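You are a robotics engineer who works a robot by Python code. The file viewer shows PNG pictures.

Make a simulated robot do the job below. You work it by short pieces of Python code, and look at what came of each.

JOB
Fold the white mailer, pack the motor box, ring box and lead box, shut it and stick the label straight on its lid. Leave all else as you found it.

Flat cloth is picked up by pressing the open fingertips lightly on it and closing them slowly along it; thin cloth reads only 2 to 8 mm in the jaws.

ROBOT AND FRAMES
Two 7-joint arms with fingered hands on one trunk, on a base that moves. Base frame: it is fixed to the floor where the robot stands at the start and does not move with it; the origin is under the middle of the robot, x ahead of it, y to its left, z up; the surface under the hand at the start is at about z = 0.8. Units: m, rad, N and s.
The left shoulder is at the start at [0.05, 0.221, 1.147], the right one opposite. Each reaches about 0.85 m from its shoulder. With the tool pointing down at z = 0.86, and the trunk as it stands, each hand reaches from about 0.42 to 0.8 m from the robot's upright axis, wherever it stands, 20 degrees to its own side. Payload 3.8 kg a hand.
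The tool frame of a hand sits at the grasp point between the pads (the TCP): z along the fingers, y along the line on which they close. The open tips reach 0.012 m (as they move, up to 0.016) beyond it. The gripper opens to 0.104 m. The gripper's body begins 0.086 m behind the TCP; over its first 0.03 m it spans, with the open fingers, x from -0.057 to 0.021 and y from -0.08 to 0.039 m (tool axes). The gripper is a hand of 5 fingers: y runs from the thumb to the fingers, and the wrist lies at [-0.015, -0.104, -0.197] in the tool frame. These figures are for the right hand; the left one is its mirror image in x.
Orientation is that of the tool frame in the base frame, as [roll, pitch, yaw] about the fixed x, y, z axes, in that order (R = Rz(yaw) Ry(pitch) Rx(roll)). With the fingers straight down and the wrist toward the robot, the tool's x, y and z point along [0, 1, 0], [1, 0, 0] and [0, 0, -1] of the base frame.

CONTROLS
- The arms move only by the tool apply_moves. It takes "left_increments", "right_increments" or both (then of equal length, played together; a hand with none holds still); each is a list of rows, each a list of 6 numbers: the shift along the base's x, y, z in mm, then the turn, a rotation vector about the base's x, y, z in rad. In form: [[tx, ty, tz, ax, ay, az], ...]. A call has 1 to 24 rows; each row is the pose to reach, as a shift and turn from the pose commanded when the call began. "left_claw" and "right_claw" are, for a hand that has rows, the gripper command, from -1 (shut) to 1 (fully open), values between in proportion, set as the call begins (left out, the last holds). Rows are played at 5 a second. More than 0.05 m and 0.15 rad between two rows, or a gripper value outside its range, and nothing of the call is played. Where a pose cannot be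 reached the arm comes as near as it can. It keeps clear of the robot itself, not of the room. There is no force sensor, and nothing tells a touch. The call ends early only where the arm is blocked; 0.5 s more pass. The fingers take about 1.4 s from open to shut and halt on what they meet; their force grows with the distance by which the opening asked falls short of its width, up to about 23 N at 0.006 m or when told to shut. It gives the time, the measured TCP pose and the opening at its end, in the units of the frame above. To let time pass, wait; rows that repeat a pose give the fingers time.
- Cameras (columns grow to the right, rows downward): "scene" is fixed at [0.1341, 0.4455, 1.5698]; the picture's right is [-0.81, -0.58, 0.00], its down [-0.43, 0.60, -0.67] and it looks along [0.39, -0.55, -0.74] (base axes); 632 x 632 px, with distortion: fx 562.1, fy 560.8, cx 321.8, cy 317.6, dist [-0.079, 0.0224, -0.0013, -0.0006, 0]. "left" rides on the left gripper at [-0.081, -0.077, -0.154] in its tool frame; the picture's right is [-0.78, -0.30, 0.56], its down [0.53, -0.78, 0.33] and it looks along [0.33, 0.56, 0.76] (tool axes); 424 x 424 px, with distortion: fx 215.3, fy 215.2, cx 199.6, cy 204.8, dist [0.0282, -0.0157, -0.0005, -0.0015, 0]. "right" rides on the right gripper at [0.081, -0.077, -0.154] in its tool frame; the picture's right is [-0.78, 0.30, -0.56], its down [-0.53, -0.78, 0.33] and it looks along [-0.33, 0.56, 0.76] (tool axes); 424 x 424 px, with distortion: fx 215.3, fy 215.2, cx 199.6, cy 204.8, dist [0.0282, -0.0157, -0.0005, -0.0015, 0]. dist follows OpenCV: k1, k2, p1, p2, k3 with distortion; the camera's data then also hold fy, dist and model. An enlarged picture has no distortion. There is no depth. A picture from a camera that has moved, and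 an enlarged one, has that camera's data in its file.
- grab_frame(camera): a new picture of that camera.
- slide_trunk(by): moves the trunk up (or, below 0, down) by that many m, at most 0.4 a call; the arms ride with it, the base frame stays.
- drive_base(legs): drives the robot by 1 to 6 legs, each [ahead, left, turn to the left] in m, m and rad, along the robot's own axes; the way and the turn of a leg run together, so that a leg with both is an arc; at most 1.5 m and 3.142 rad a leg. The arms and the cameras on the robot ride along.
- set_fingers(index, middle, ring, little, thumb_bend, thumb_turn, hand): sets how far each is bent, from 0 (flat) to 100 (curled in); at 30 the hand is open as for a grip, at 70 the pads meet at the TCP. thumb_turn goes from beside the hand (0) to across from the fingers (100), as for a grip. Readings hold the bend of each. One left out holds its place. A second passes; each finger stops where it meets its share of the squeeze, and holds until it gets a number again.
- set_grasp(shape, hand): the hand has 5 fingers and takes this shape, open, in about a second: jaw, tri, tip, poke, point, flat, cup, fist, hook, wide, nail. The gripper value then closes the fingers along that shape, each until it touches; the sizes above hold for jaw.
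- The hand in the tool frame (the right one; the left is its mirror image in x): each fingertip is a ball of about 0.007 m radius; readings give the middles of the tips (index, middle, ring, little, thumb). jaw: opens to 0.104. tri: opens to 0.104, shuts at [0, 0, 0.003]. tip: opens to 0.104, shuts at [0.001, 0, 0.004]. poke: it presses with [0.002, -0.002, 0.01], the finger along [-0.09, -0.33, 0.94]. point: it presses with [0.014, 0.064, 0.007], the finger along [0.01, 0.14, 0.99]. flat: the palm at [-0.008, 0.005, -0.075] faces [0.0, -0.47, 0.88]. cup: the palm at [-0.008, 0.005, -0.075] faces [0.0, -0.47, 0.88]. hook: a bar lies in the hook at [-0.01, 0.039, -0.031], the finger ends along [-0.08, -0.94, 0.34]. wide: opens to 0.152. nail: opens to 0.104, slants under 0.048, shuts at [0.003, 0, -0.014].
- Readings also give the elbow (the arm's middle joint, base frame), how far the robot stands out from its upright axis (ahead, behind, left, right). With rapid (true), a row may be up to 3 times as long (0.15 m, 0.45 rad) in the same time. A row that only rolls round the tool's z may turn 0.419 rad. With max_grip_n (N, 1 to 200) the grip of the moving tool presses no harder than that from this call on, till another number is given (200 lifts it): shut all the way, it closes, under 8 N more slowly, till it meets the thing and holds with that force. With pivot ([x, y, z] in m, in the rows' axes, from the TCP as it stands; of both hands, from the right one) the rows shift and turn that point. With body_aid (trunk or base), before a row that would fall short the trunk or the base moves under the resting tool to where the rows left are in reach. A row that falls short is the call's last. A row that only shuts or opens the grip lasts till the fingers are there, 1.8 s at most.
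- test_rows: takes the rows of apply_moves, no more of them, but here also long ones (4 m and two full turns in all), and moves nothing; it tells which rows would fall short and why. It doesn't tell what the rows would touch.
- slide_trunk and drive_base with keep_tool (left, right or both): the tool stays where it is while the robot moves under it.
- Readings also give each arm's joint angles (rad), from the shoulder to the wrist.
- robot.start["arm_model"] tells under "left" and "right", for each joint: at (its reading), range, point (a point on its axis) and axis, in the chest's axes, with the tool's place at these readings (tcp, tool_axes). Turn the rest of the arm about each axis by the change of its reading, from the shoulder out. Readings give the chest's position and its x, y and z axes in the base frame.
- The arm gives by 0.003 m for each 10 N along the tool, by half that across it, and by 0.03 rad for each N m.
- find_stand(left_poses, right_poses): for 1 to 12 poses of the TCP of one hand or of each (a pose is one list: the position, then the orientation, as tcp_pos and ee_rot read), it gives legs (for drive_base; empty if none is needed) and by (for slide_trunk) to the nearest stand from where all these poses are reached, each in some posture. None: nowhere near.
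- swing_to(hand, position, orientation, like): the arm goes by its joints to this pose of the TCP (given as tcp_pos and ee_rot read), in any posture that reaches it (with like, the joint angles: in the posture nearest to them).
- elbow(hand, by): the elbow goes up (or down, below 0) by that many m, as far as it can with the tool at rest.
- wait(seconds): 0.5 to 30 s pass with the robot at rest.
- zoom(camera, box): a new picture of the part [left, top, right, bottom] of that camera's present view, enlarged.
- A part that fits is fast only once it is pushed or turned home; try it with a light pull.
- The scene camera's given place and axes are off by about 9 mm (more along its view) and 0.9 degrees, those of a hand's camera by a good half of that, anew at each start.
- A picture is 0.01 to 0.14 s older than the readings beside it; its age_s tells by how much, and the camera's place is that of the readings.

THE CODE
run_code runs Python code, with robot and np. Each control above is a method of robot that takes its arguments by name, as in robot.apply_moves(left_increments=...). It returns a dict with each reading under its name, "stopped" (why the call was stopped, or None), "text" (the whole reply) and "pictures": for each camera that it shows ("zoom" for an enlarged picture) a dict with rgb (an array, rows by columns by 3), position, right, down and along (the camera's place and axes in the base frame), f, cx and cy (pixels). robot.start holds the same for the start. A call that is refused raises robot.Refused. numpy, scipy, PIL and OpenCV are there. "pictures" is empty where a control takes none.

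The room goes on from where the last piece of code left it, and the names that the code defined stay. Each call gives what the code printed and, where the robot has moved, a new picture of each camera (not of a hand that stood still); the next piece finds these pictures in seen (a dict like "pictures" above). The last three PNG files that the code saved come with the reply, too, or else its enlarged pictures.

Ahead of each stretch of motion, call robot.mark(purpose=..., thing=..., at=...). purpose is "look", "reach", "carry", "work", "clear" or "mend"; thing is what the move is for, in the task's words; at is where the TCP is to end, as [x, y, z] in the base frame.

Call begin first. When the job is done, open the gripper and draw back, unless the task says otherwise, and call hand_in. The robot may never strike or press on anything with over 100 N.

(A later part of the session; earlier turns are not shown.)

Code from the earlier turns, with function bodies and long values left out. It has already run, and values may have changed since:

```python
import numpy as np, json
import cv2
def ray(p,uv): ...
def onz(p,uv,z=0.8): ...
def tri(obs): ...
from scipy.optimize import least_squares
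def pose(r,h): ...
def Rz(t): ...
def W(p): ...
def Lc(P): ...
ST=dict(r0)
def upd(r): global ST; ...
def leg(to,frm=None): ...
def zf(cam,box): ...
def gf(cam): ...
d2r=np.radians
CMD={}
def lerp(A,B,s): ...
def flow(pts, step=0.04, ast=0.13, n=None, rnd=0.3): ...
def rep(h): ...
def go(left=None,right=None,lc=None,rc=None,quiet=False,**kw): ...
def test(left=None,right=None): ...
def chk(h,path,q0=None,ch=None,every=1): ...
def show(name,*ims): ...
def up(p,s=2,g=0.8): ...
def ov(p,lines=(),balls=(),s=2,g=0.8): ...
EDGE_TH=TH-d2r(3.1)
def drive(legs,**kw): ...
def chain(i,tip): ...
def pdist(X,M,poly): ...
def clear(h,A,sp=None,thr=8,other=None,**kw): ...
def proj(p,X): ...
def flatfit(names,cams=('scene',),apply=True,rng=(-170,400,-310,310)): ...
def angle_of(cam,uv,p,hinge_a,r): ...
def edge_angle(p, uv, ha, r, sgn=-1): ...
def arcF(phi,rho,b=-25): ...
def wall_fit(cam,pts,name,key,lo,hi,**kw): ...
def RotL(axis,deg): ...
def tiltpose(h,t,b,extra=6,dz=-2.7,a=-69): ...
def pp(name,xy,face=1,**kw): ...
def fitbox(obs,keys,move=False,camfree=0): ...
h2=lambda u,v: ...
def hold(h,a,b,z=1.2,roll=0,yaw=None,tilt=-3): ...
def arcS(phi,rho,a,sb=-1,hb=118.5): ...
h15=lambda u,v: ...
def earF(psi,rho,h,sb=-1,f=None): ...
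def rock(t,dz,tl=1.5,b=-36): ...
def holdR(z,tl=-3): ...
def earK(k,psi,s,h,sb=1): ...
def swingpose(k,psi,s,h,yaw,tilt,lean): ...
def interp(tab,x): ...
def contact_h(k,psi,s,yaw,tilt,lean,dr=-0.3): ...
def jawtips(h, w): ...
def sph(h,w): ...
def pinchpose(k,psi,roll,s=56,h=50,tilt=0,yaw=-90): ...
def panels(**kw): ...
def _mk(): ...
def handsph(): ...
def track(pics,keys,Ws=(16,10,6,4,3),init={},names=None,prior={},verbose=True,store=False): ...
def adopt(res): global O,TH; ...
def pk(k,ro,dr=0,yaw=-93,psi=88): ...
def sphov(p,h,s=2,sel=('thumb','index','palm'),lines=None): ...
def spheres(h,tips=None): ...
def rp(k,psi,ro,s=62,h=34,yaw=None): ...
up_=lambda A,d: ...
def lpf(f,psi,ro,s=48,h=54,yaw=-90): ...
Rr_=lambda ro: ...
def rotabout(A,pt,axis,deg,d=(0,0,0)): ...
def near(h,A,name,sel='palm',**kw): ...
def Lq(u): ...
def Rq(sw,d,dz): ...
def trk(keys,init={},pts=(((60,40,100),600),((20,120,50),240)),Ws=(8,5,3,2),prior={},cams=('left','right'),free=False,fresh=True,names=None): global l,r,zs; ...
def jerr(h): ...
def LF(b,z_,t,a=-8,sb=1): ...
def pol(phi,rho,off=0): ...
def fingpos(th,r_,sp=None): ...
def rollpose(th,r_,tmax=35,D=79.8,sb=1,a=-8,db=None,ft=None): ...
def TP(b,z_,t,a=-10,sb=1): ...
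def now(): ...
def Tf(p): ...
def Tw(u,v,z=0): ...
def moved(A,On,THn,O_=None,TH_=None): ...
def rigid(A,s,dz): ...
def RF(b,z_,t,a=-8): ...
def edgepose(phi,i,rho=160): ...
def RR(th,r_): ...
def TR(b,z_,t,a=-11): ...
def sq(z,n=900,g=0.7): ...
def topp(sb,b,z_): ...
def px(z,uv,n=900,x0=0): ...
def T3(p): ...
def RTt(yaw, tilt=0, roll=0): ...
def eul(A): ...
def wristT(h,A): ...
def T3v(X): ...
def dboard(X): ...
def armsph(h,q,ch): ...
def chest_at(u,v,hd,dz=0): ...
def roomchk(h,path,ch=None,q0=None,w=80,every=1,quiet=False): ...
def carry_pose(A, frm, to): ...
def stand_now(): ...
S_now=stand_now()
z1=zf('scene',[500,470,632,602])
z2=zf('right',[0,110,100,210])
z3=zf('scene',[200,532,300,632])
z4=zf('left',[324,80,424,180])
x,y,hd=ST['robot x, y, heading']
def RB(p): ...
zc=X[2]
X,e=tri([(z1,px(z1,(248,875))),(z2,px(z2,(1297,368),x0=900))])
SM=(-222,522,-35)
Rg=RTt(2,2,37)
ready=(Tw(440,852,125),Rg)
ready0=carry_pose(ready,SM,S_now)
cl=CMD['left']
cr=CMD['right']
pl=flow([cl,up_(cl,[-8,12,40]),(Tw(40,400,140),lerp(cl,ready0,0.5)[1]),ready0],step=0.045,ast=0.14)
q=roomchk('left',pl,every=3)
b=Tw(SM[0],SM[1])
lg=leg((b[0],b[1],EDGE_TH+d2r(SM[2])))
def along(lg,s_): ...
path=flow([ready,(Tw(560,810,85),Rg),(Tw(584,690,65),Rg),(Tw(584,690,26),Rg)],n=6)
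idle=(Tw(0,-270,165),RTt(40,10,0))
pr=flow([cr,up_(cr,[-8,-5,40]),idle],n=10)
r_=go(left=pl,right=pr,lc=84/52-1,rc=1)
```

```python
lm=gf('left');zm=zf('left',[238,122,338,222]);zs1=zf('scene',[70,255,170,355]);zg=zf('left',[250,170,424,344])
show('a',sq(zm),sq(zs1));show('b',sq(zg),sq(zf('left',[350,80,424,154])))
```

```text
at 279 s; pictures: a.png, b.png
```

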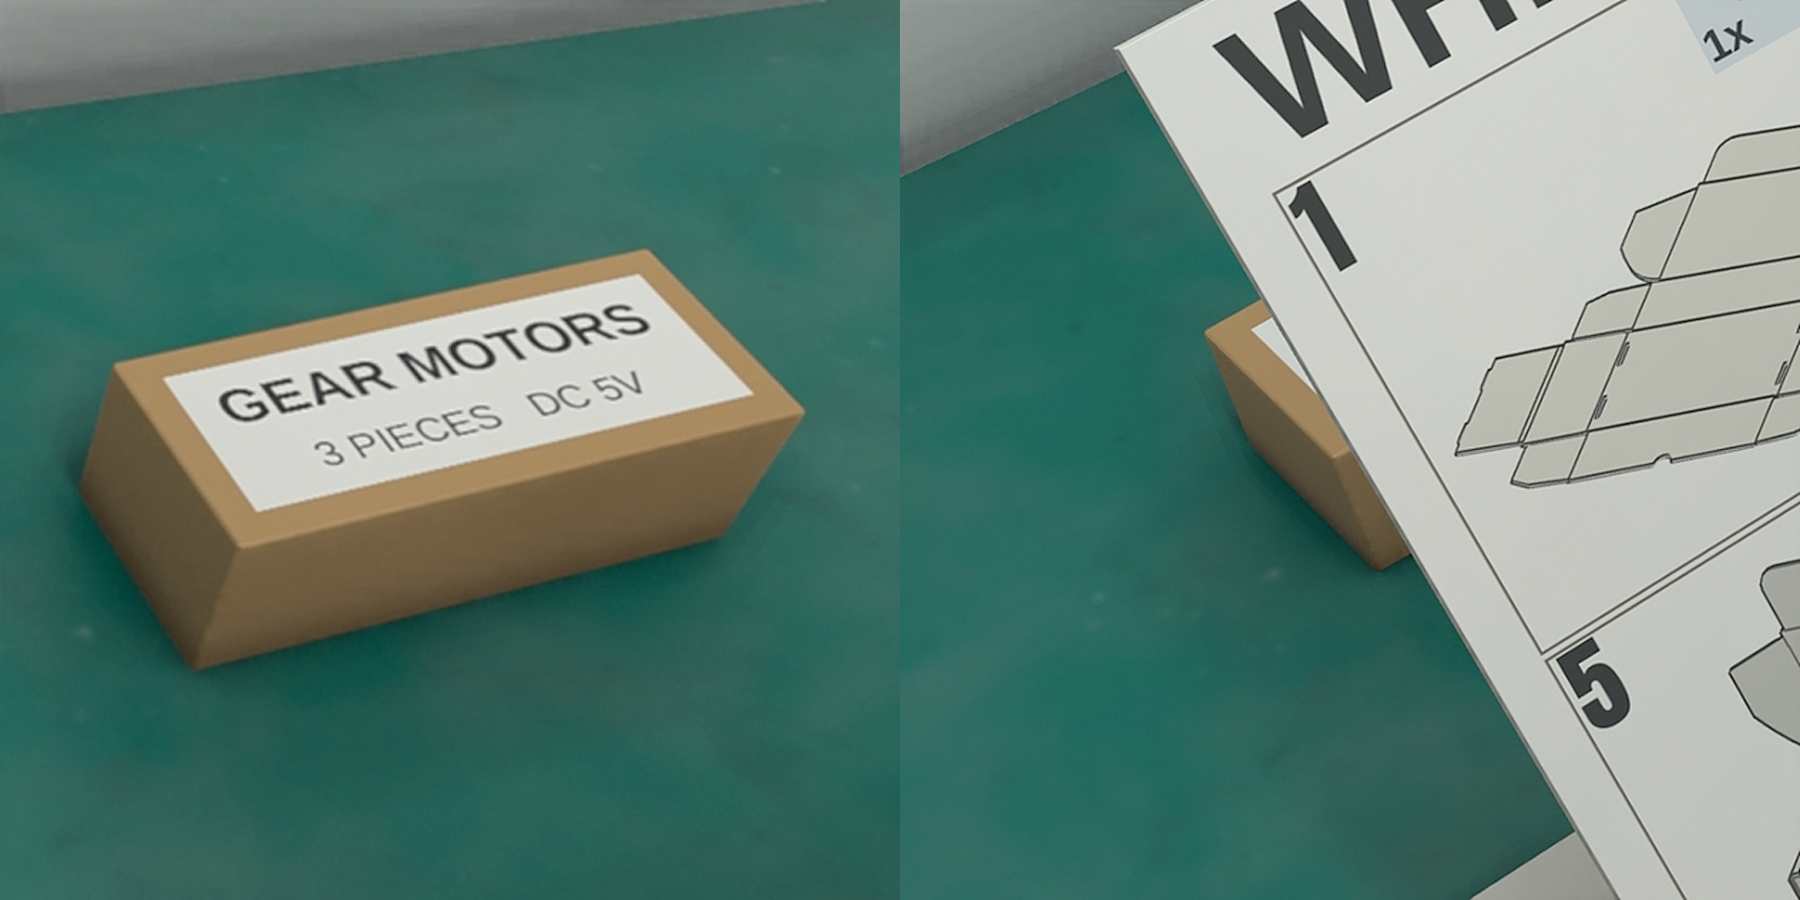

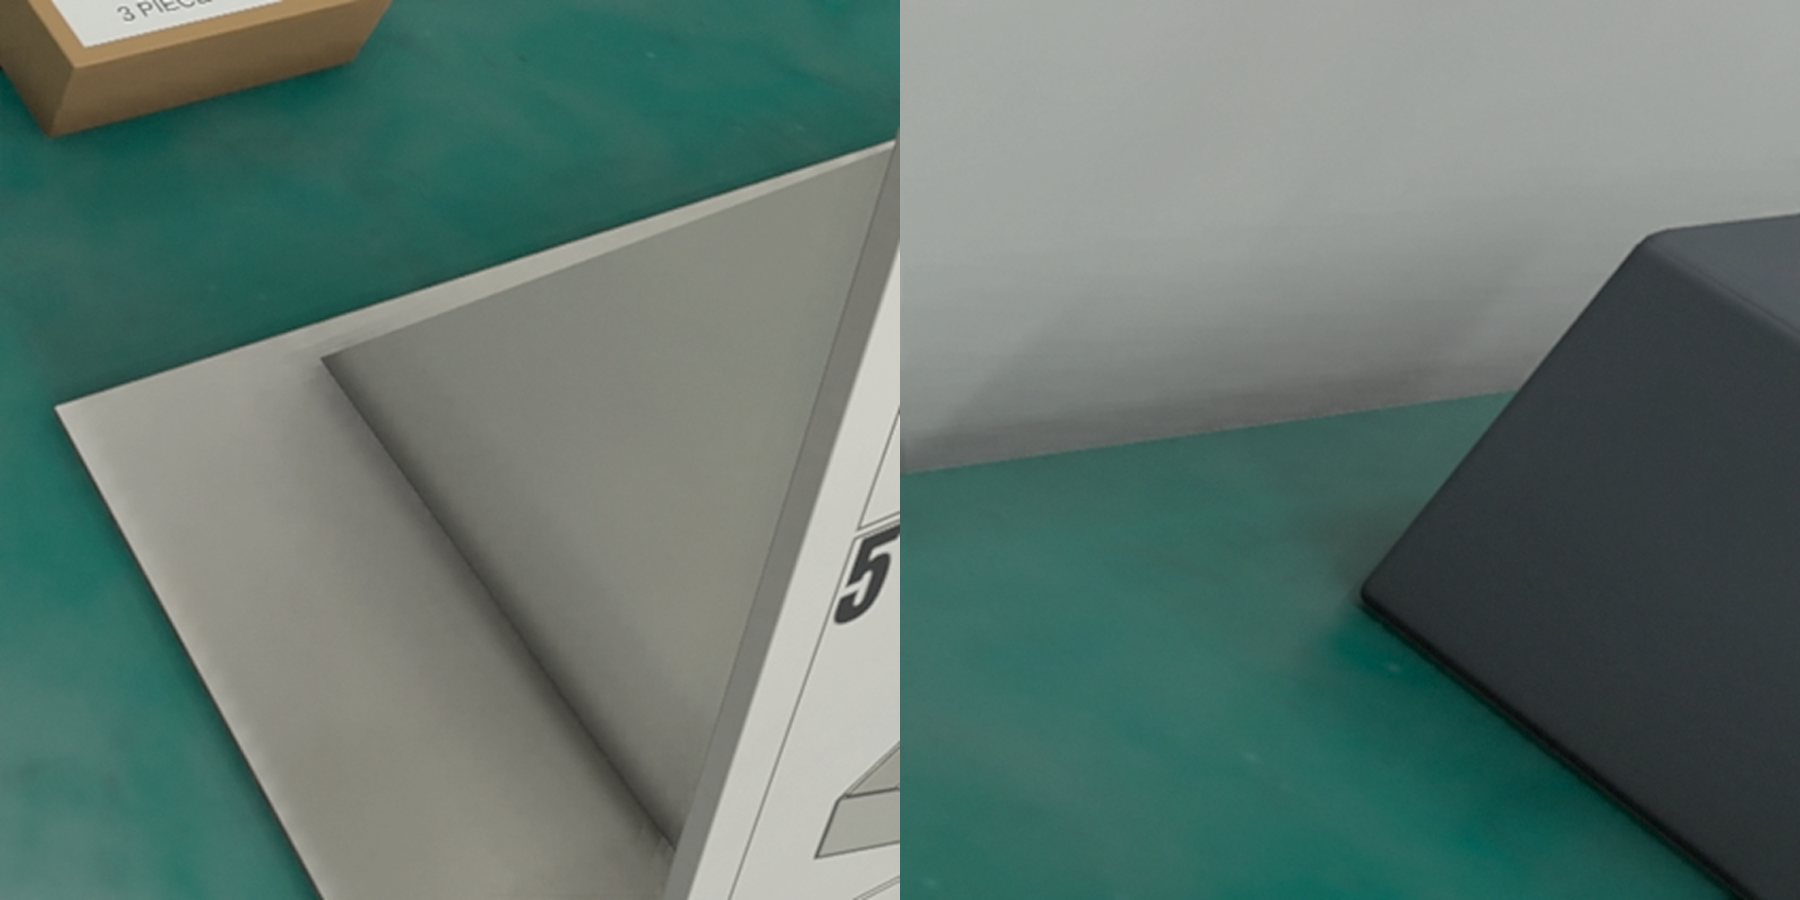

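```python
def cub(x,s_):
    u,v,a,Lu,Lv,H=x;d=Rz(d2r(a))@np.array([s_[0]*Lu/2,s_[1]*Lv/2,0]);return Tw(u+d[0],v+d[1],H*s_[2])
def fitcub(obs,x0,quiet=False):
    def f(x): return np.concatenate([(proj(p,cub(x,s_))[0]-np.array(uv))/p['f']*np.linalg.norm(cub(x,s_)-p['position'])*1000 for p,uv,s_ in obs])
    s_=least_squares(f,x0)
    if not quiet: print(s_.x.round(1),'res mm',np.abs(s_.fun).max().round(1))
    return s_.x
ol=[(zm,px(zm,uv),s_) for uv,s_ in[((114,364),(1,1,1)),((649,249),(1,-1,1)),((805,411),(-1,-1,1)),((240,547),(-1,1,1)),((196,672),(-1,1,0)),((724,538),(-1,-1,0)),((79,490),(1,1,0))]]
os_=[(zs1,px(zs1,uv,x0=900),s_) for uv,s_ in[((1204,333),(1,1,1)),((1337,457),(-1,1,1)),((1380,572),(-1,1,0)),((1247,443),(1,1,0))]]
MB=fitcub(ol,[585,670,4,52,100,35]);MB2=fitcub(ol+os_,MB)
print('foot corner',T3(onz(zg,px(zg,(55,407)),0.8013)[0]).round(1),'gusset rear',T3(onz(zg,px(zg,(321,357)),0.8013)[0]).round(1),'gusset front',T3(onz(zg,px(zg,(675,848)),0.8013)[0]).round(1))
print('board BL',T3(onz(lm,(358,421),0.7993)[0]).round(1))
g0=onz(zg,px(zg,(321,357)),0.8013)[0];g1=onz(zg,px(zg,(675,848)),0.8013)[0];n_=np.cross(g0-g1,[0,0,1])
rr_=ray(zg,px(zg,(892,147)))[0];print('gusset edge',T3(zg['position']+rr_*((g0-zg['position'])@n_)/(rr_@n_)).round(1))
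```

```text
[587.9 656.6   3.8  51.8 124.8  35.5] res mm 0.5
[588.2 656.9   3.7  52.1 125.7  35.6] res mm 2.0
foot corner [463.4 757.5   2. ] gusset rear [459.6 673.2   2. ] gusset front [326.9 663.5   2. ]
board BL [270.  738.7   0. ]
gusset edge [414.6 669.9 154.8]
at 279 s; pictures: none, as the robot has not moved
```

```python
def mpose(dv,z_,R): d=Rz(d2r(MB[2]))@np.array([0,dv,0]);return (Tw(MB[0]+d[0],MB[1]+d[1],z_),R)
for dv,tilt,roll in[(17,0,37),(17,-3,37),(17,0,41),(22,0,37)]:
    Rm_=RTt(3.8,tilt,roll);print('--',dv,tilt,roll)
    path=flow([CMD['left'],(Tw(570,800,85),Rm_),mpose(dv+22,62,Rm_),mpose(dv,29,Rm_)],n=7)
    roomchk('left',path,w=84,every=2)
Rm_=RTt(3.8,0,39);G=mpose(17,29.5,Rm_)
print(T3v(jawtips('left',52)/1000@G[1].T+G[0]).round(1))
test(left=flow([CMD['left'],(Tw(570,800,85),Rm_),mpose(39,62,Rm_),G],n=8))
```

```text
-- 17 0 37
0 [471. 847. 114.] [-0.36  0.94  0.96  1.42  1.54 -1.09  0.13] e0.0 board thumbT 104 table thumbT 101 elb [ 34. 924. 205.]
2 [544. 811.  92.] [ 0.03  1.1   0.5   1.11  1.58 -0.98  0.09] e0.1 board cam 64 table ringT 66 elb [104. 898. 227.]
4 [579. 741.  72.] [ 0.37  1.04  0.17  1.04  1.44 -0.91  0.18] e0.0 board cam 42 table ringT 46 elb [137. 860. 215.]
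6 [587. 674.  29.] [ 0.49  0.92  0.03  1.02  1.31 -0.82  0.26] e0.0 board fore 24 table ringT 3 elb [146. 827. 193.]
-- 17 -3 37
0 [471. 847. 114.] [-0.36  0.95  0.96  1.4   1.55 -1.1   0.13] e0.0 board thumbT 104 table thumbT 102 elb [ 37. 925. 208.]
2 [544. 811.  92.] [ 0.11  1.12  0.44  1.04  1.6  -1.03  0.06] e0.1 board cam 69 table ringT 65 elb [113. 893. 232.]
4 [579. 741.  72.] [ 0.47  1.04  0.13  0.96  1.44 -0.99  0.13] e0.0 board cam 51 table ringT 44 elb [147. 851. 220.]
6 [587. 674.  29.] [ 0.57  0.91  0.    0.95  1.33 -0.89  0.2 ] e0.0 board fore 26 table ringT 1 elb [156. 819. 198.]
-- 17 0 41
0 [471. 847. 114.] [-0.35  0.93  0.96  1.41  1.55 -1.1   0.12] e0.0 board thumbT 104 table thumbT 101 elb [ 34. 923. 204.]
2 [544. 811.  92.] [ 0.07  1.07  0.51  1.07  1.61 -1.    0.05] e0.1 board cam 73 table ringT 65 elb [105. 893. 220.]
4 [579. 741.  72.] [ 0.38  1.01  0.22  1.    1.49 -0.93  0.13] e0.0 board cam 45 table ringT 44 elb [137. 855. 209.]
6 [587. 674.  29.] [ 0.49  0.89  0.08  0.99  1.37 -0.82  0.19] e0.0 board fore 31 table ringT 1 elb [145. 823. 187.]
-- 22 0 37
0 [470. 847. 114.] [-0.37  0.93  0.97  1.42  1.54 -1.09  0.13] e0.0 board thumbT 104 table thumbT 101 elb [ 34. 924. 205.]
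2 [543. 812.  93.] [ 0.02  1.1   0.51  1.11  1.58 -0.98  0.09] e0.1 board cam 64 table ringT 67 elb [102. 899. 227.]
4 [578. 744.  72.] [ 0.37  1.04  0.18  1.03  1.45 -0.92  0.17] e0.0 board cam 43 table ringT 46 elb [136. 861. 216.]
6 [586. 679.  29.] [ 0.48  0.93  0.03  1.02  1.32 -0.82  0.25] e0.0 board fore 28 table ringT 3 elb [146. 829. 194.]
[[620.3 666.3  27.4]
 [619.5 679.2  16.4]
 [619.5 694.6   9.1]
 [617.5 716.5  12.5]
 [553.1 667.6  25. ]]
every row is in reach
left fingertips at the last pose, as now bent (base frame): [[0.905, 0.054, 0.83], [0.907, 0.067, 0.819], [0.909, 0.082, 0.812], [0.913, 0.103, 0.814], [0.808, 0.073, 0.827]]
at 279 s; pictures: scene
```

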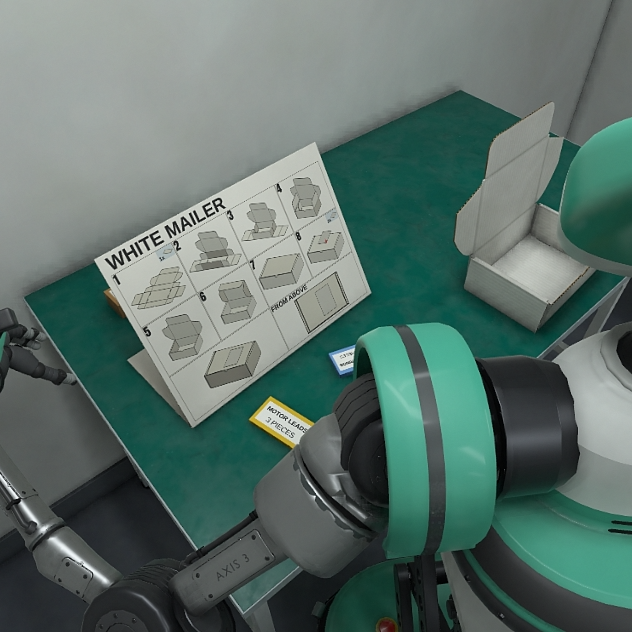

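```python
Rm_=RTt(3.8,0,38);G=mpose(19,30,Rm_)
pl=flow([CMD['left'],(Tw(578,806,90),Rm_),mpose(48,64,Rm_),G],n=9)
roomchk('left',pl,w=84,every=1)
go(left=pl)
print(T3v(np.array(ST['left_fingertips'])@pose(ST,'left')[1].T+pose(ST,'left')[0]).round(1),T3(ST['left_elbow']))
lm2=gf('left')
E_=[[cub(MB,(a_,b_,c_)) for a_,b_ in[(1,1),(1,-1),(-1,-1),(-1,1),(1,1)]] for c_ in(0,1)]
show('a',ov(lm2,[Lc(np.array(e_)) for e_ in E_]),cv2.resize(up(zf('scene',[0,230,200,430]),1,0.7),(848,848)))
```

```text
0 [464. 852. 118.] [-0.38  0.92  1.    1.43  1.54 -1.11  0.13] e0.0 board thumbT 104 table thumbT 105 elb [ 29. 925. 204.]
1 [494. 840. 110.] [-0.28  1.    0.86  1.32  1.57 -1.06  0.12] e0.0 board cam 94 table thumbT 98 elb [ 56. 920. 214.]
2 [525. 827. 103.] [-0.13  1.08  0.67  1.18  1.6  -1.01  0.09] e0.0 board cam 79 table middleT 84 elb [ 85. 910. 225.]
3 [554. 814.  95.] [ 0.13  1.12  0.43  1.03  1.61 -0.99  0.05] e0.1 board cam 73 table ringT 69 elb [115. 892. 231.]
4 [576. 791.  87.] [ 0.36  1.09  0.24  0.92  1.55 -0.98  0.04] e0.1 board cam 66 table ringT 60 elb [137. 869. 229.]
5 [581. 759.  78.] [ 0.4   1.06  0.18  0.97  1.5  -0.94  0.11] e0.0 board cam 51 table ringT 51 elb [140. 861. 221.]
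6 [583. 727.  70.] [ 0.42  1.03  0.13  1.02  1.44 -0.9   0.19] e0.0 board cam 46 table ringT 43 elb [141. 854. 214.]
7 [585. 697.  55.] [ 0.45  0.99  0.07  1.04  1.39 -0.86  0.24] e0.0 board wrist 31 table ringT 29 elb [144. 843. 205.]
8 [587. 676.  30.] [ 0.49  0.93  0.03  1.02  1.35 -0.81  0.24] e0.0 board fore 28 table ringT 3 elb [146. 829. 194.]
TEXT ["left joints allow a turn about the tool's z of: [0.698, -1.396]"]
left tcp [499.9 592.4  31.4] err [-1.3 -1.6  1.4] rot [ 2. -1. -1.] w 0.0856 bend [38.0, 37.0, 38.0, 38.0, 37.0, 98.0] q [0.487, 1.002, -0.086, 1.03, 1.445, -0.756, 0.271]
[[635.3 669.7  32. ]
 [634.1 683.4  21.3]
 [633.1 699.1  14. ]
 [632.4 719.5  16.1]
 [535.7 668.9  29.2]] [147.812 838.473 203.7  ]
at 281 s; pictures: scene, left, a.png
```

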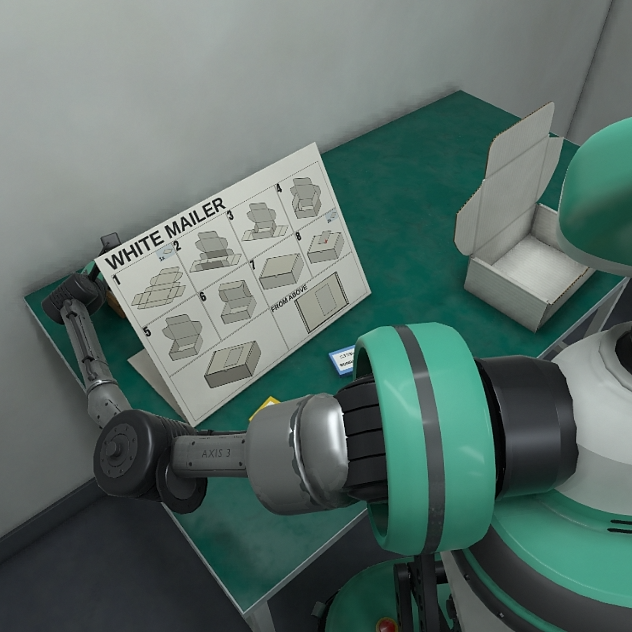

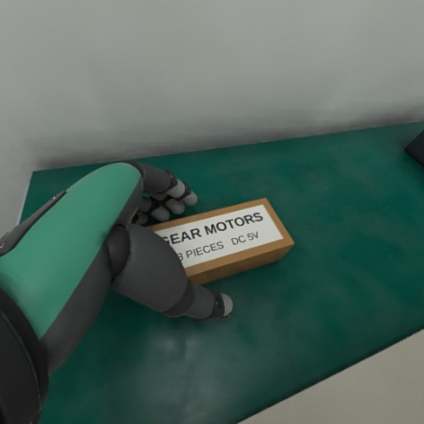

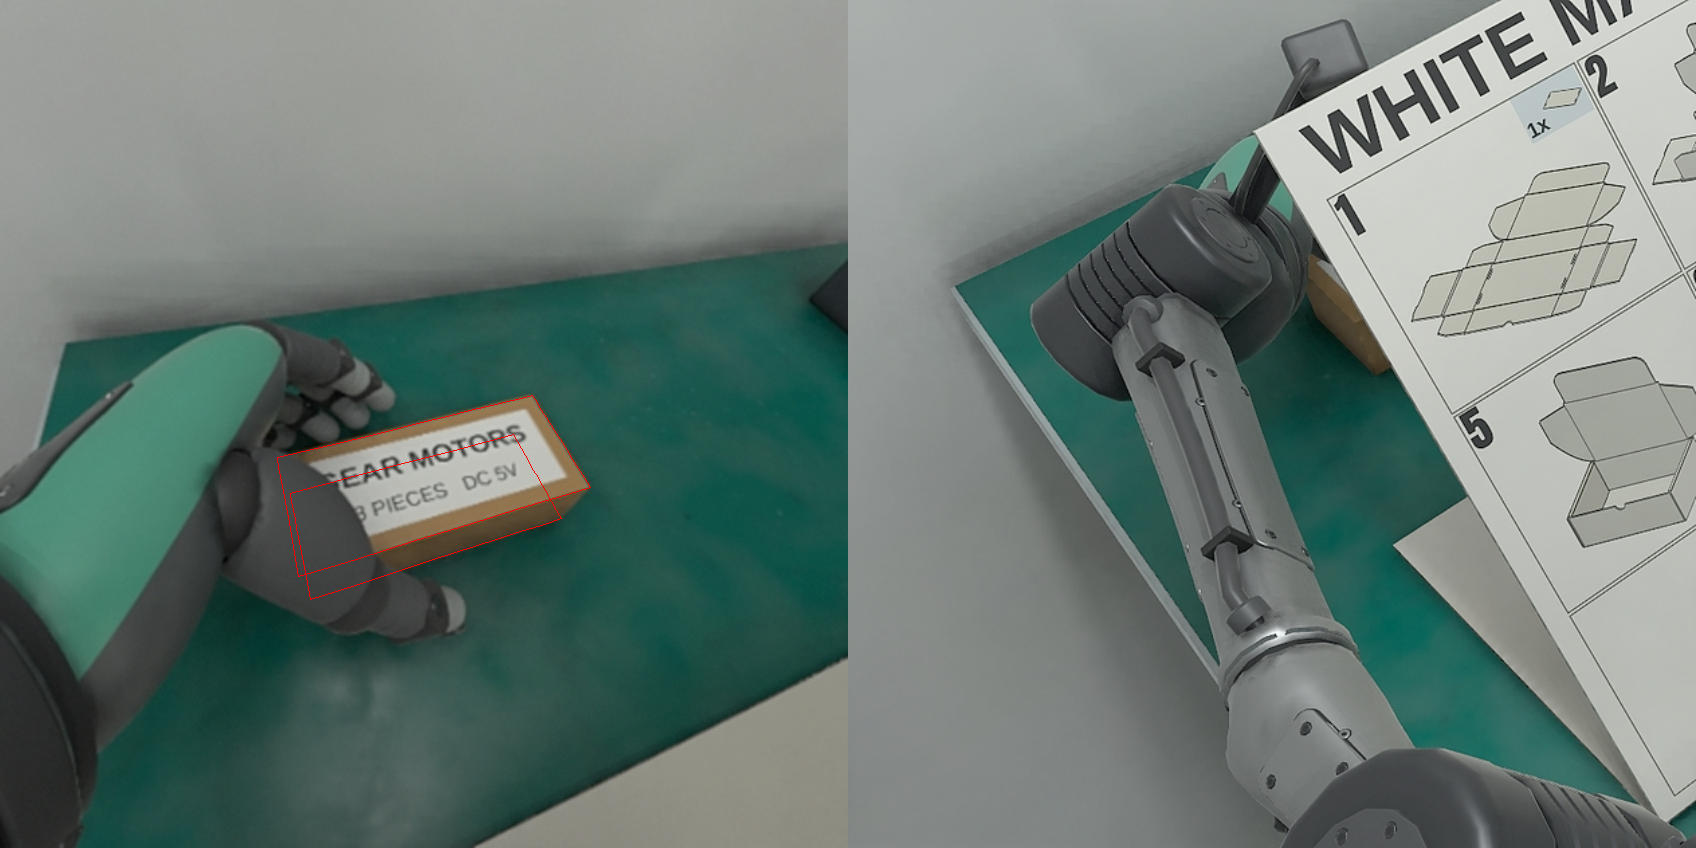

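```python
G2=(G[0]+Rz(EDGE_TH)@np.array([1.5,1,-2.5])/1000,G[1])
go(left=[G2]*2,lc=-1,max_grip_n=16)
print(T3v(np.array(ST['left_fingertips'])@pose(ST,'left')[1].T+pose(ST,'left')[0]).round(1))
```

```text
TEXT ["left joints allow a turn about the tool's z of: [0.524, -1.396]"]
left tcp [502.1 592.8  28.4] err [-0.7 -2.1  0.9] rot [-1. -1.  1.] w 0.0685 bend [45.0, 45.0, 46.0, 43.0, 43.0, 99.0] q [0.496, 0.995, -0.086, 1.012, 1.449, -0.756, 0.253]
[[627.2 669.8  29.1]
 [627.  683.6  18.4]
 [625.2 698.5  11.3]
 [628.1 719.4  11.8]
 [545.8 669.5  25.8]]
at 282 s; pictures: scene, left
```

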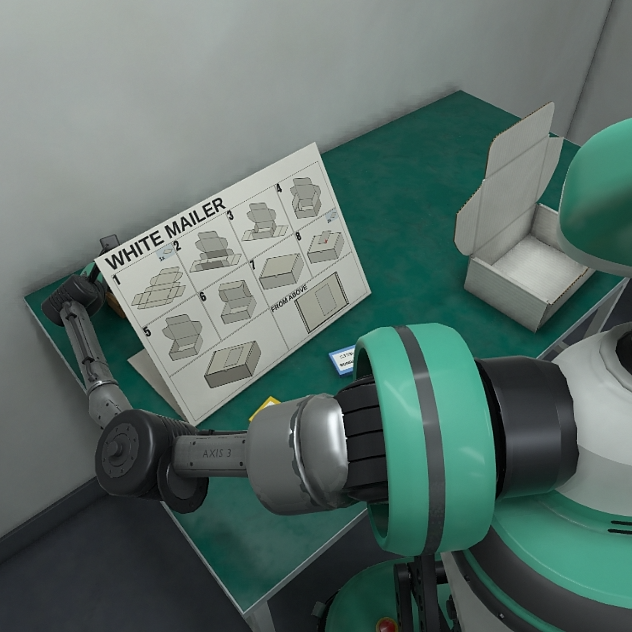

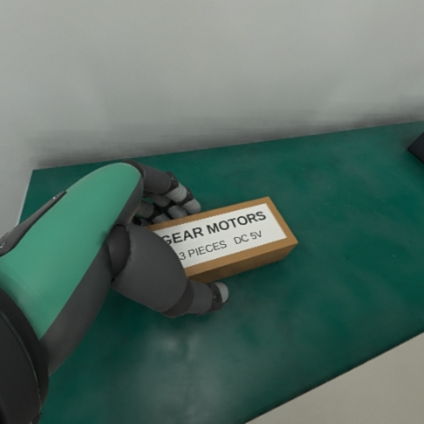

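```python
def grip(h,c,**kw):
    r_=upd(robot.apply_moves(**{h+'_increments':[[0.0]*6],h+'_claw':float(c)},**kw));rep(h);return r_
def tipsT(h): t,R=pose(ST,h);return T3v(np.array(ST[h+'_fingertips'])@R.T+t).round(1)
grip('left',-1);print(tipsT('left'),ST['clock'])
```

```text
left tcp [502.2 592.8  28.6] err [-0.6 -2.1  1.1] rot [-1. -1. -1.] w 0.0448 bend [54.0, 54.0, 55.0, 57.0, 54.0, 100.0] q [0.496, 0.995, -0.086, 1.012, 1.449, -0.754, 0.253]
[[616.2 669.1  29.4]
 [615.8 682.7  18.7]
 [613.1 698.4  12.3]
 [611.2 717.2  11.6]
 [555.3 669.8  27.2]] 283.4
at 283 s; pictures: scene, left
```

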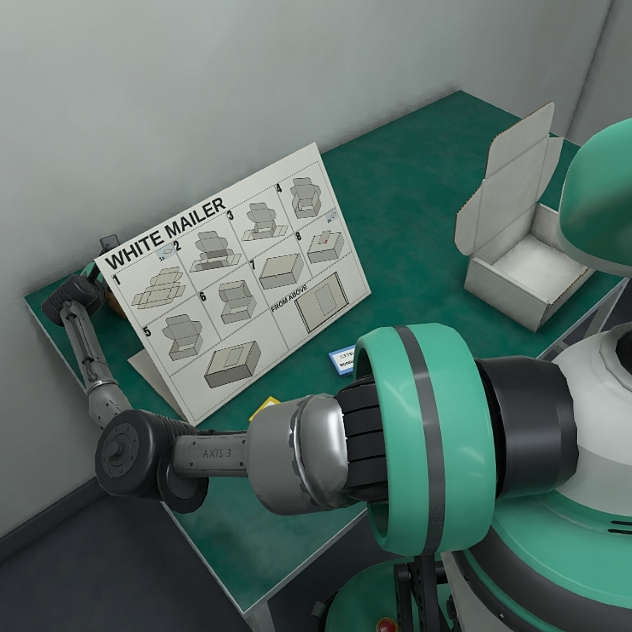

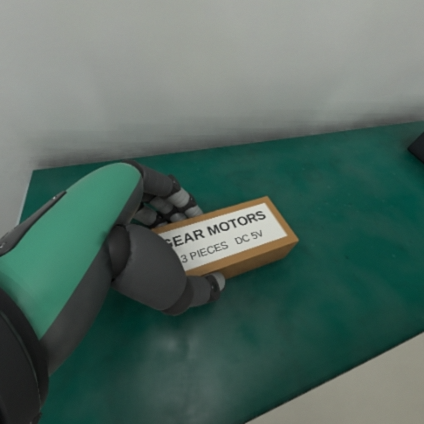

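```python
def upT(A,d): return (A[0]+Rz(EDGE_TH)@np.array(d,float)/1000,A[1])
robot.mark(purpose='carry',thing='motor box',at=W([10,-17,32]).tolist())
HOLD0=pose(ST,'left');c=CMD['left']
go(left=[upT(c,[0,1,6]),upT(c,[0,6,18]),upT(c,[-2,25,32]),upT(c,[-5,55,42])])
print(tipsT('left'))
def carried(X,A0,A1): return (np.array(X)-A0[0])@A0[1]@A1[1].T+A1[0]
lm2=gf('left')
show('a',ov(lm2,[Lc(carried(e_,HOLD0,pose(ST,'left'))) for e_ in E_]),cv2.resize(up(zf('scene',[0,230,200,430]),1,0.7),(848,848)))
```

```text
TEXT ["left joints allow a turn about the tool's z of: [0.524, -1.396]"]
left tcp [499.6 650.3  71.8] err [-1.7  0.2  2.3] rot [-1. -1. -1.] w 0.0437 bend [54.0, 54.0, 55.0, 57.0, 55.0, 100.0] q [0.38, 1.107, 0.056, 1.037, 1.562, -0.846, 0.197]
[[609.9 726.3  72.6]
 [609.6 739.9  61.9]
 [607.3 755.2  55. ]
 [604.4 773.9  56.1]
 [549.1 727.   70.4]]
at 285 s; pictures: scene, left, a.png
```

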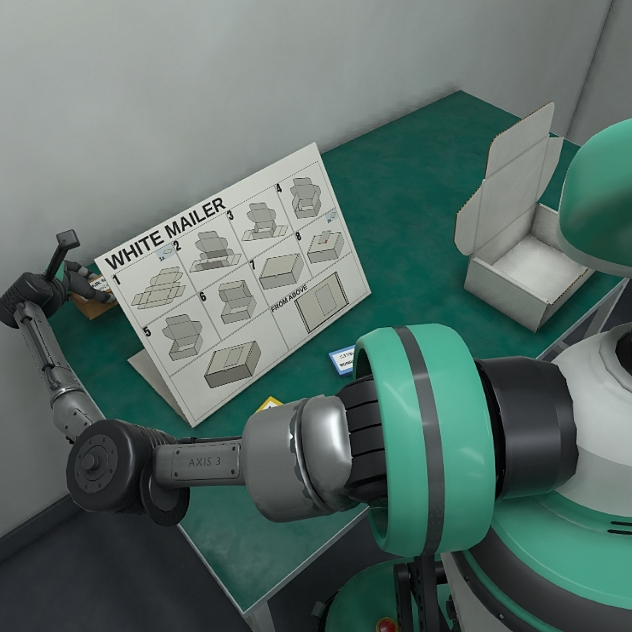

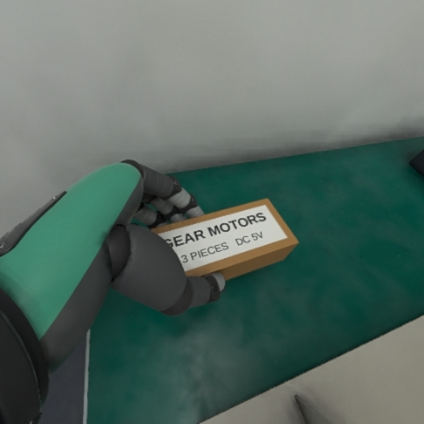

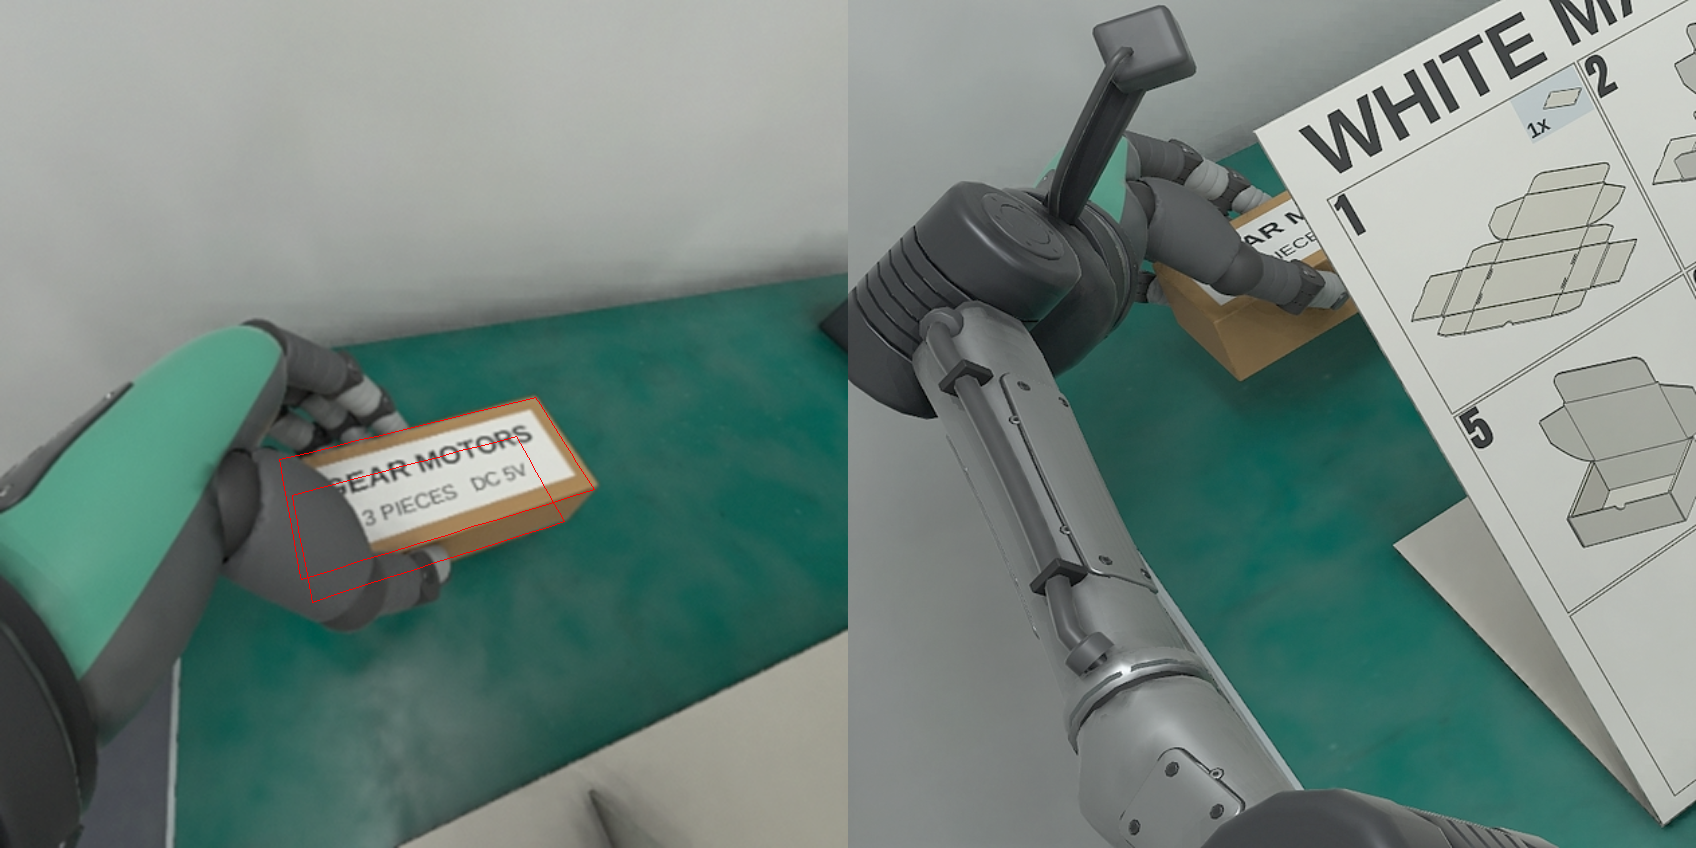

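```python
MBs=MB.copy();MBs[1]-=2
MC=np.array([cub(MBs,(a_,b_,c_)) for a_ in(1,-1) for b_ in(1,0,-1) for c_ in(0,1)])
S_now=stand_now();c=CMD['left']
out=(Tw(470,890,105),c[1])
pl=flow([c,(Tw(552,835,92),c[1]),out],n=5)
q=roomchk('left',pl,w=52)
print([round(dboard(T3v(carried(MC,HOLD0,A))).min()) for A in pl])
SP_=(-415,100,3.7);b=Tw(SP_[0],SP_[1]);lg=leg((b[0],b[1],EDGE_TH+d2r(SP_[2])));print(lg)
for s_ in(0.1,0.15,0.2,0.25,0.3,0.35,0.4,0.5,0.75,1):
    st_=along(lg,s_);A=carry_pose(out,S_now,st_)
    legc=(np.array([25,795])-st_[:2])@Rz(d2r(st_[2]))[:2,:2]
    print(np.round(st_),'leg',legc.round(0),'R',T3(carry_pose(CMD['right'],S_now,st_)[0]).round(0),'L',T3(A[0]).round(0),'box-board',round(dboard(T3v(carried(MC,HOLD0,A))).min()))
```

```text
0 [571. 770.  78.] [ 0.29  1.14  0.17  1.    1.63 -0.89  0.11] e0.0 board cam 49 table ringT 50 elb [130. 878. 231.]
1 [560. 809.  86.] [ 0.18  1.16  0.31  0.97  1.68 -0.95  0.03] e0.0 board cam 71 table ringT 59 elb [121. 889. 236.]
2 [538. 843.  94.] [ 0.    1.14  0.54  1.01  1.67 -1.02 -0.01] e0.0 board cam 96 table thumbT 81 elb [102. 902. 233.]
3 [504. 867. 100.] [-0.18  1.05  0.8   1.13  1.61 -1.1   0.  ] e0.0 board cam 119 table upper 210 elb [ 73. 914. 218.]
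4 [470. 890. 105.] [-0.3   0.97  0.99  1.23  1.58 -1.17 -0.  ] e0.0 board cam 148 table upper 202 elb [ 45. 921. 206.]
[188, 175, 155, 127, 106]
[-0.06868117435188573, -0.473810107295363, 0.6684077434873872]
[-258.  494.  -31.] leg [ 89. 403.] R [-21.  43. 165.] L [413. 900. 105.] box-board 79
[-272.  475.  -29.] leg [106. 423.] R [-21.  32. 165.] L [384. 903. 105.] box-board 71
[-286.  456.  -27.] leg [124. 443.] R [-21.  22. 165.] L [356. 905. 105.] box-board 69
[-300.  436.  -25.] leg [143. 463.] R [-20.  11. 165.] L [327. 907. 105.] box-board 71
[-313.  416.  -23.] leg [162. 481.] R [-19.   0. 165.] L [298. 907. 105.] box-board 76
[-325.  395.  -21.] leg [182. 499.] R [-17. -10. 165.] L [269. 907. 105.] box-board 85
[-336.  374.  -19.] leg [202. 516.] R [-15. -21. 165.] L [240. 905. 105.] box-board 91
[-357.  331.  -15.] leg [244. 549.] R [-10. -42. 165.] L [183. 899. 105.] box-board 111
[-396.  218.   -6.] leg [359. 617.] R [  8. -92. 165.] L [ 42. 868. 105.] box-board 195
[-415.  100.    4.] leg [484. 665.] R [  35. -138.  165.] L [-92. 814. 105.] box-board 303
at 285 s; pictures: none, as the robot has not moved
```

```python
out=(Tw(480,872,105),c[1])
pl=flow([c,(Tw(555,825,92),c[1]),out],n=5)
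r_=go(left=pl)
if not r_.get('stopped'):
    drive([lg]);print(np.round(stand_now(),1),T3(pose(ST,'left')[0]).round(1),ST['left_gripper_width'])
res=trk(['f','k','lid'],{},pts=(((40,0,100),520),((0,0,40),300)),Ws=(8,4,3,2),cams=('right',))
```

```text
TEXT ["left joints allow a turn about the tool's z of: [0.873, -1.92]"]
left tcp [407.1 796.8 105.1] err [-0.3 -0.1  0.1] rot [ 2. -5.  0.] w 0.0428 bend [54.0, 54.0, 55.0, 57.0, 54.0, 100.0] q [-0.363, 1.004, 0.935, 1.258, 1.639, -1.086, 0.033]
['clock: 290.0', 'trunk travel left (down, up): [-0.225, 0.232]', 'robot x, y, heading: [-0.243, -0.2793, -0.15]', 'stands out: [0.511, 0.372, 0.774, 0.531]', 'chest position: [-0.2303, -0.2803, 1.152]', 'chest axes: [[0.9785, -0.15, -0.1413], [0.1514, 0.9885, -0.0005], [0.1398, -0.0209, 0.99]]']
[-415.2  101.1    3.6] [-68.9 805.1 105.6] 0.0423
{'da': -0.4, 'db': 0.7, 'dz': 0.0, 'rx': 0.0, 'ry': -0.0, 'rz': -0.1, 'f': 84.5, 'k': 83.7, 'lid': 0.9} off [-0.8  1.8  1.3] n 348 med 0.33 inl 1.00
at 290 s; pictures: scene, right, left, a.png, b.png
```

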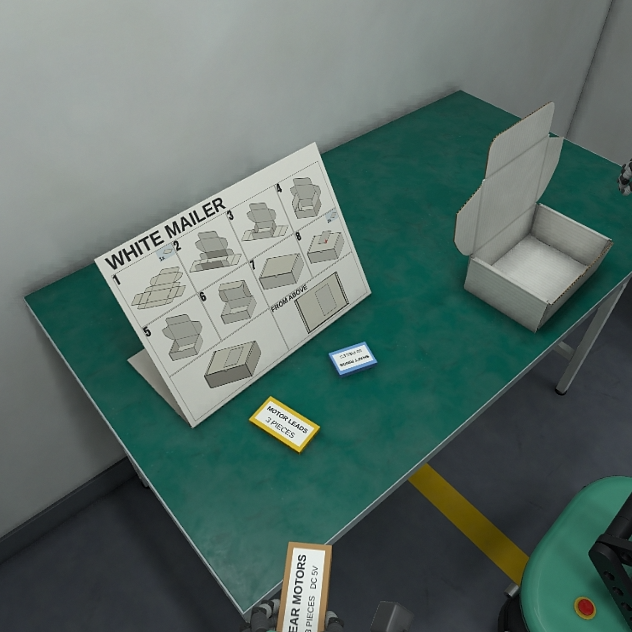

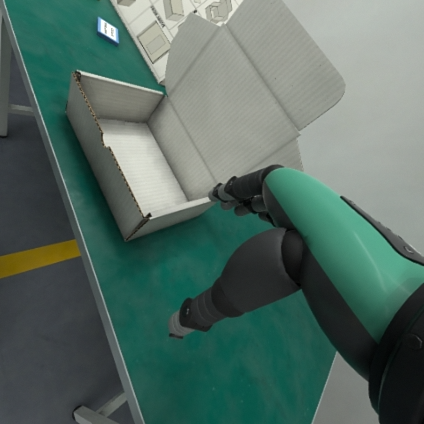

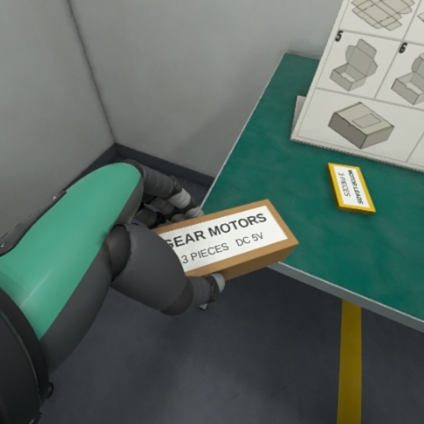

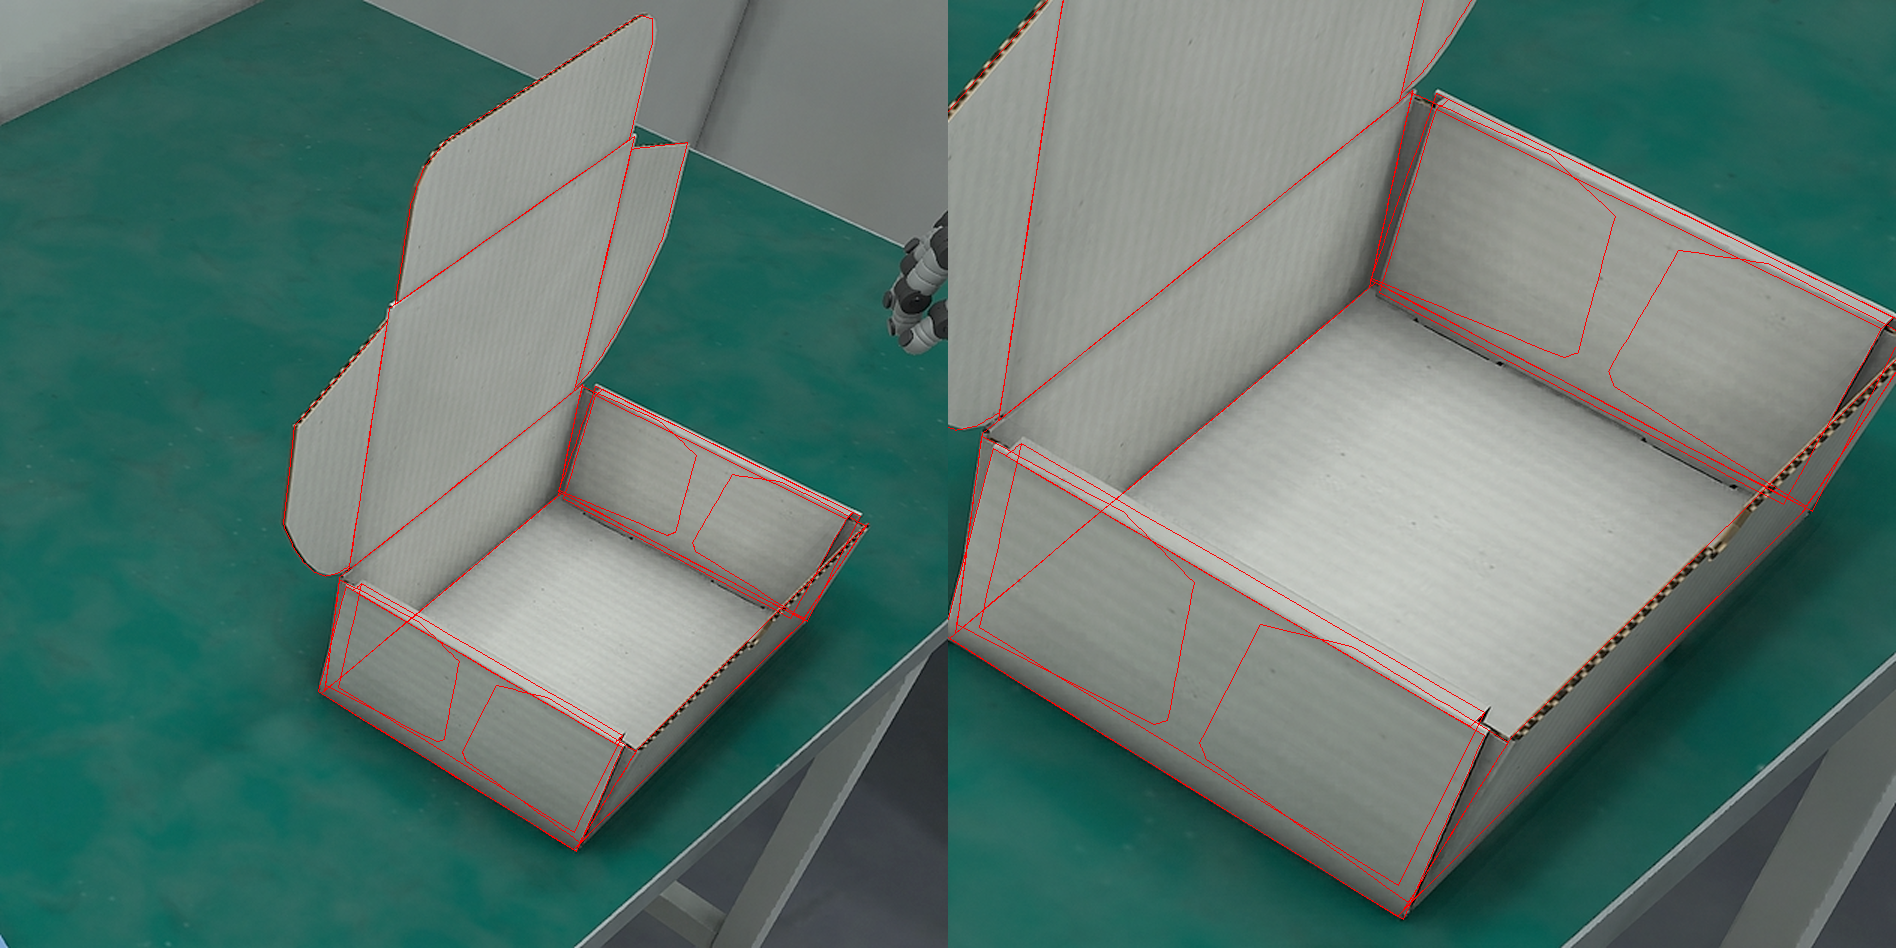

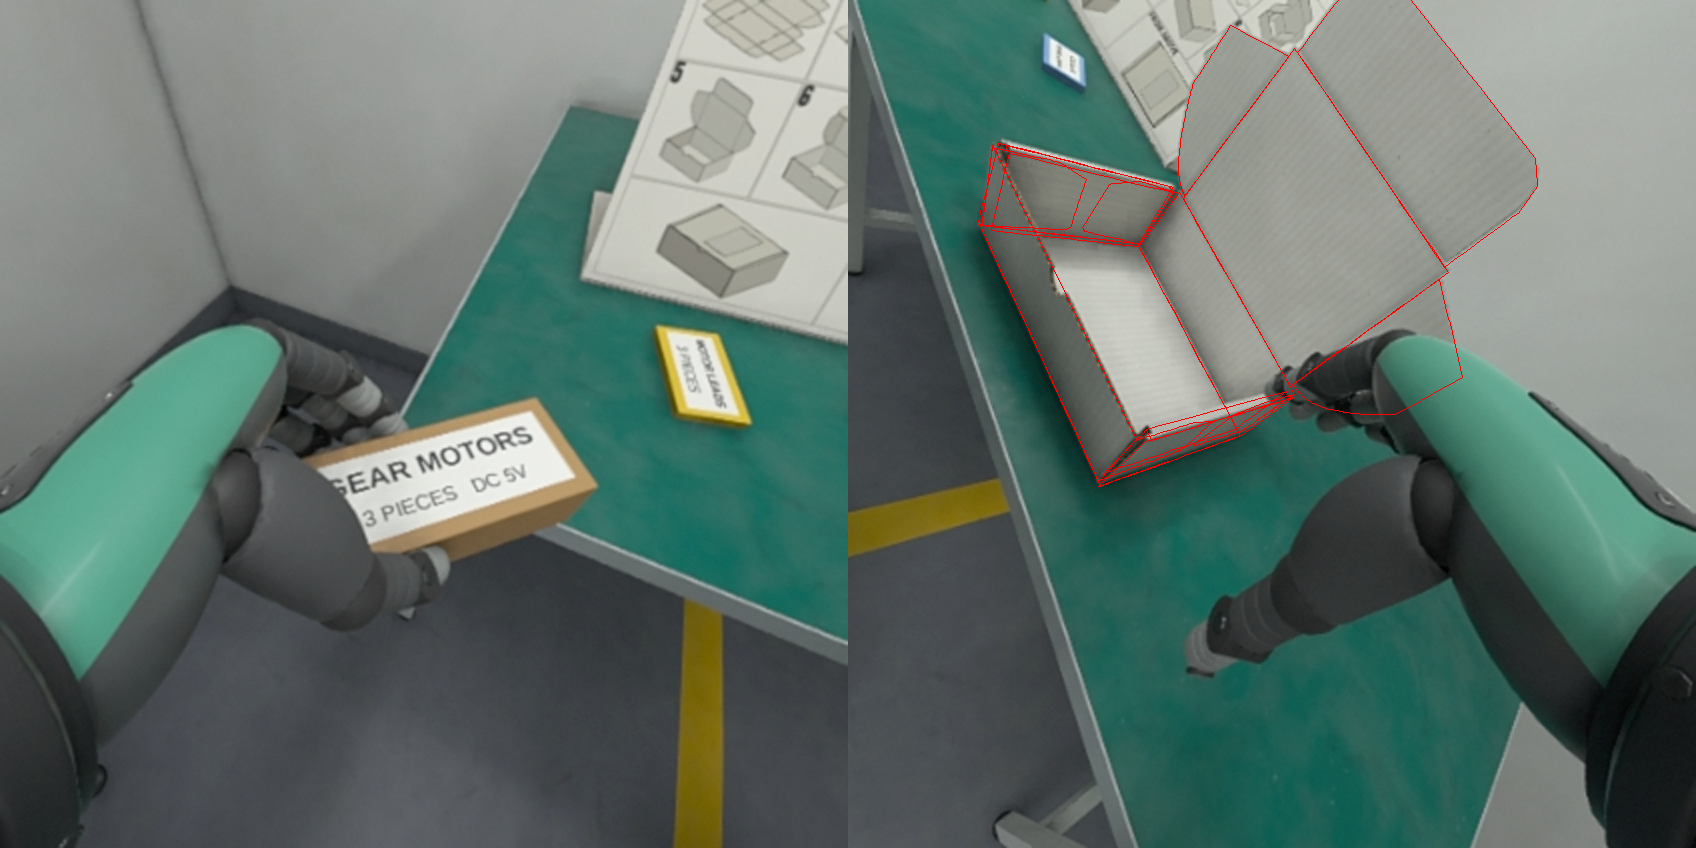

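```python
adopt(res)
zr1=zf('scene',[304,309,404,409]);zl1=zf('scene',[234,374,334,474]);zl2=zf('left',[316,153,386,223]);zr2=zf('right',[73,0,143,70])
show('a',sq(zr1),sq(zr2));show('b',sq(zl1),sq(zl2))
```

```text
O [ 0.274 -0.442  0.799] TH -8.61 edge a -124.4
at 290 s; pictures: a.png, b.png
```

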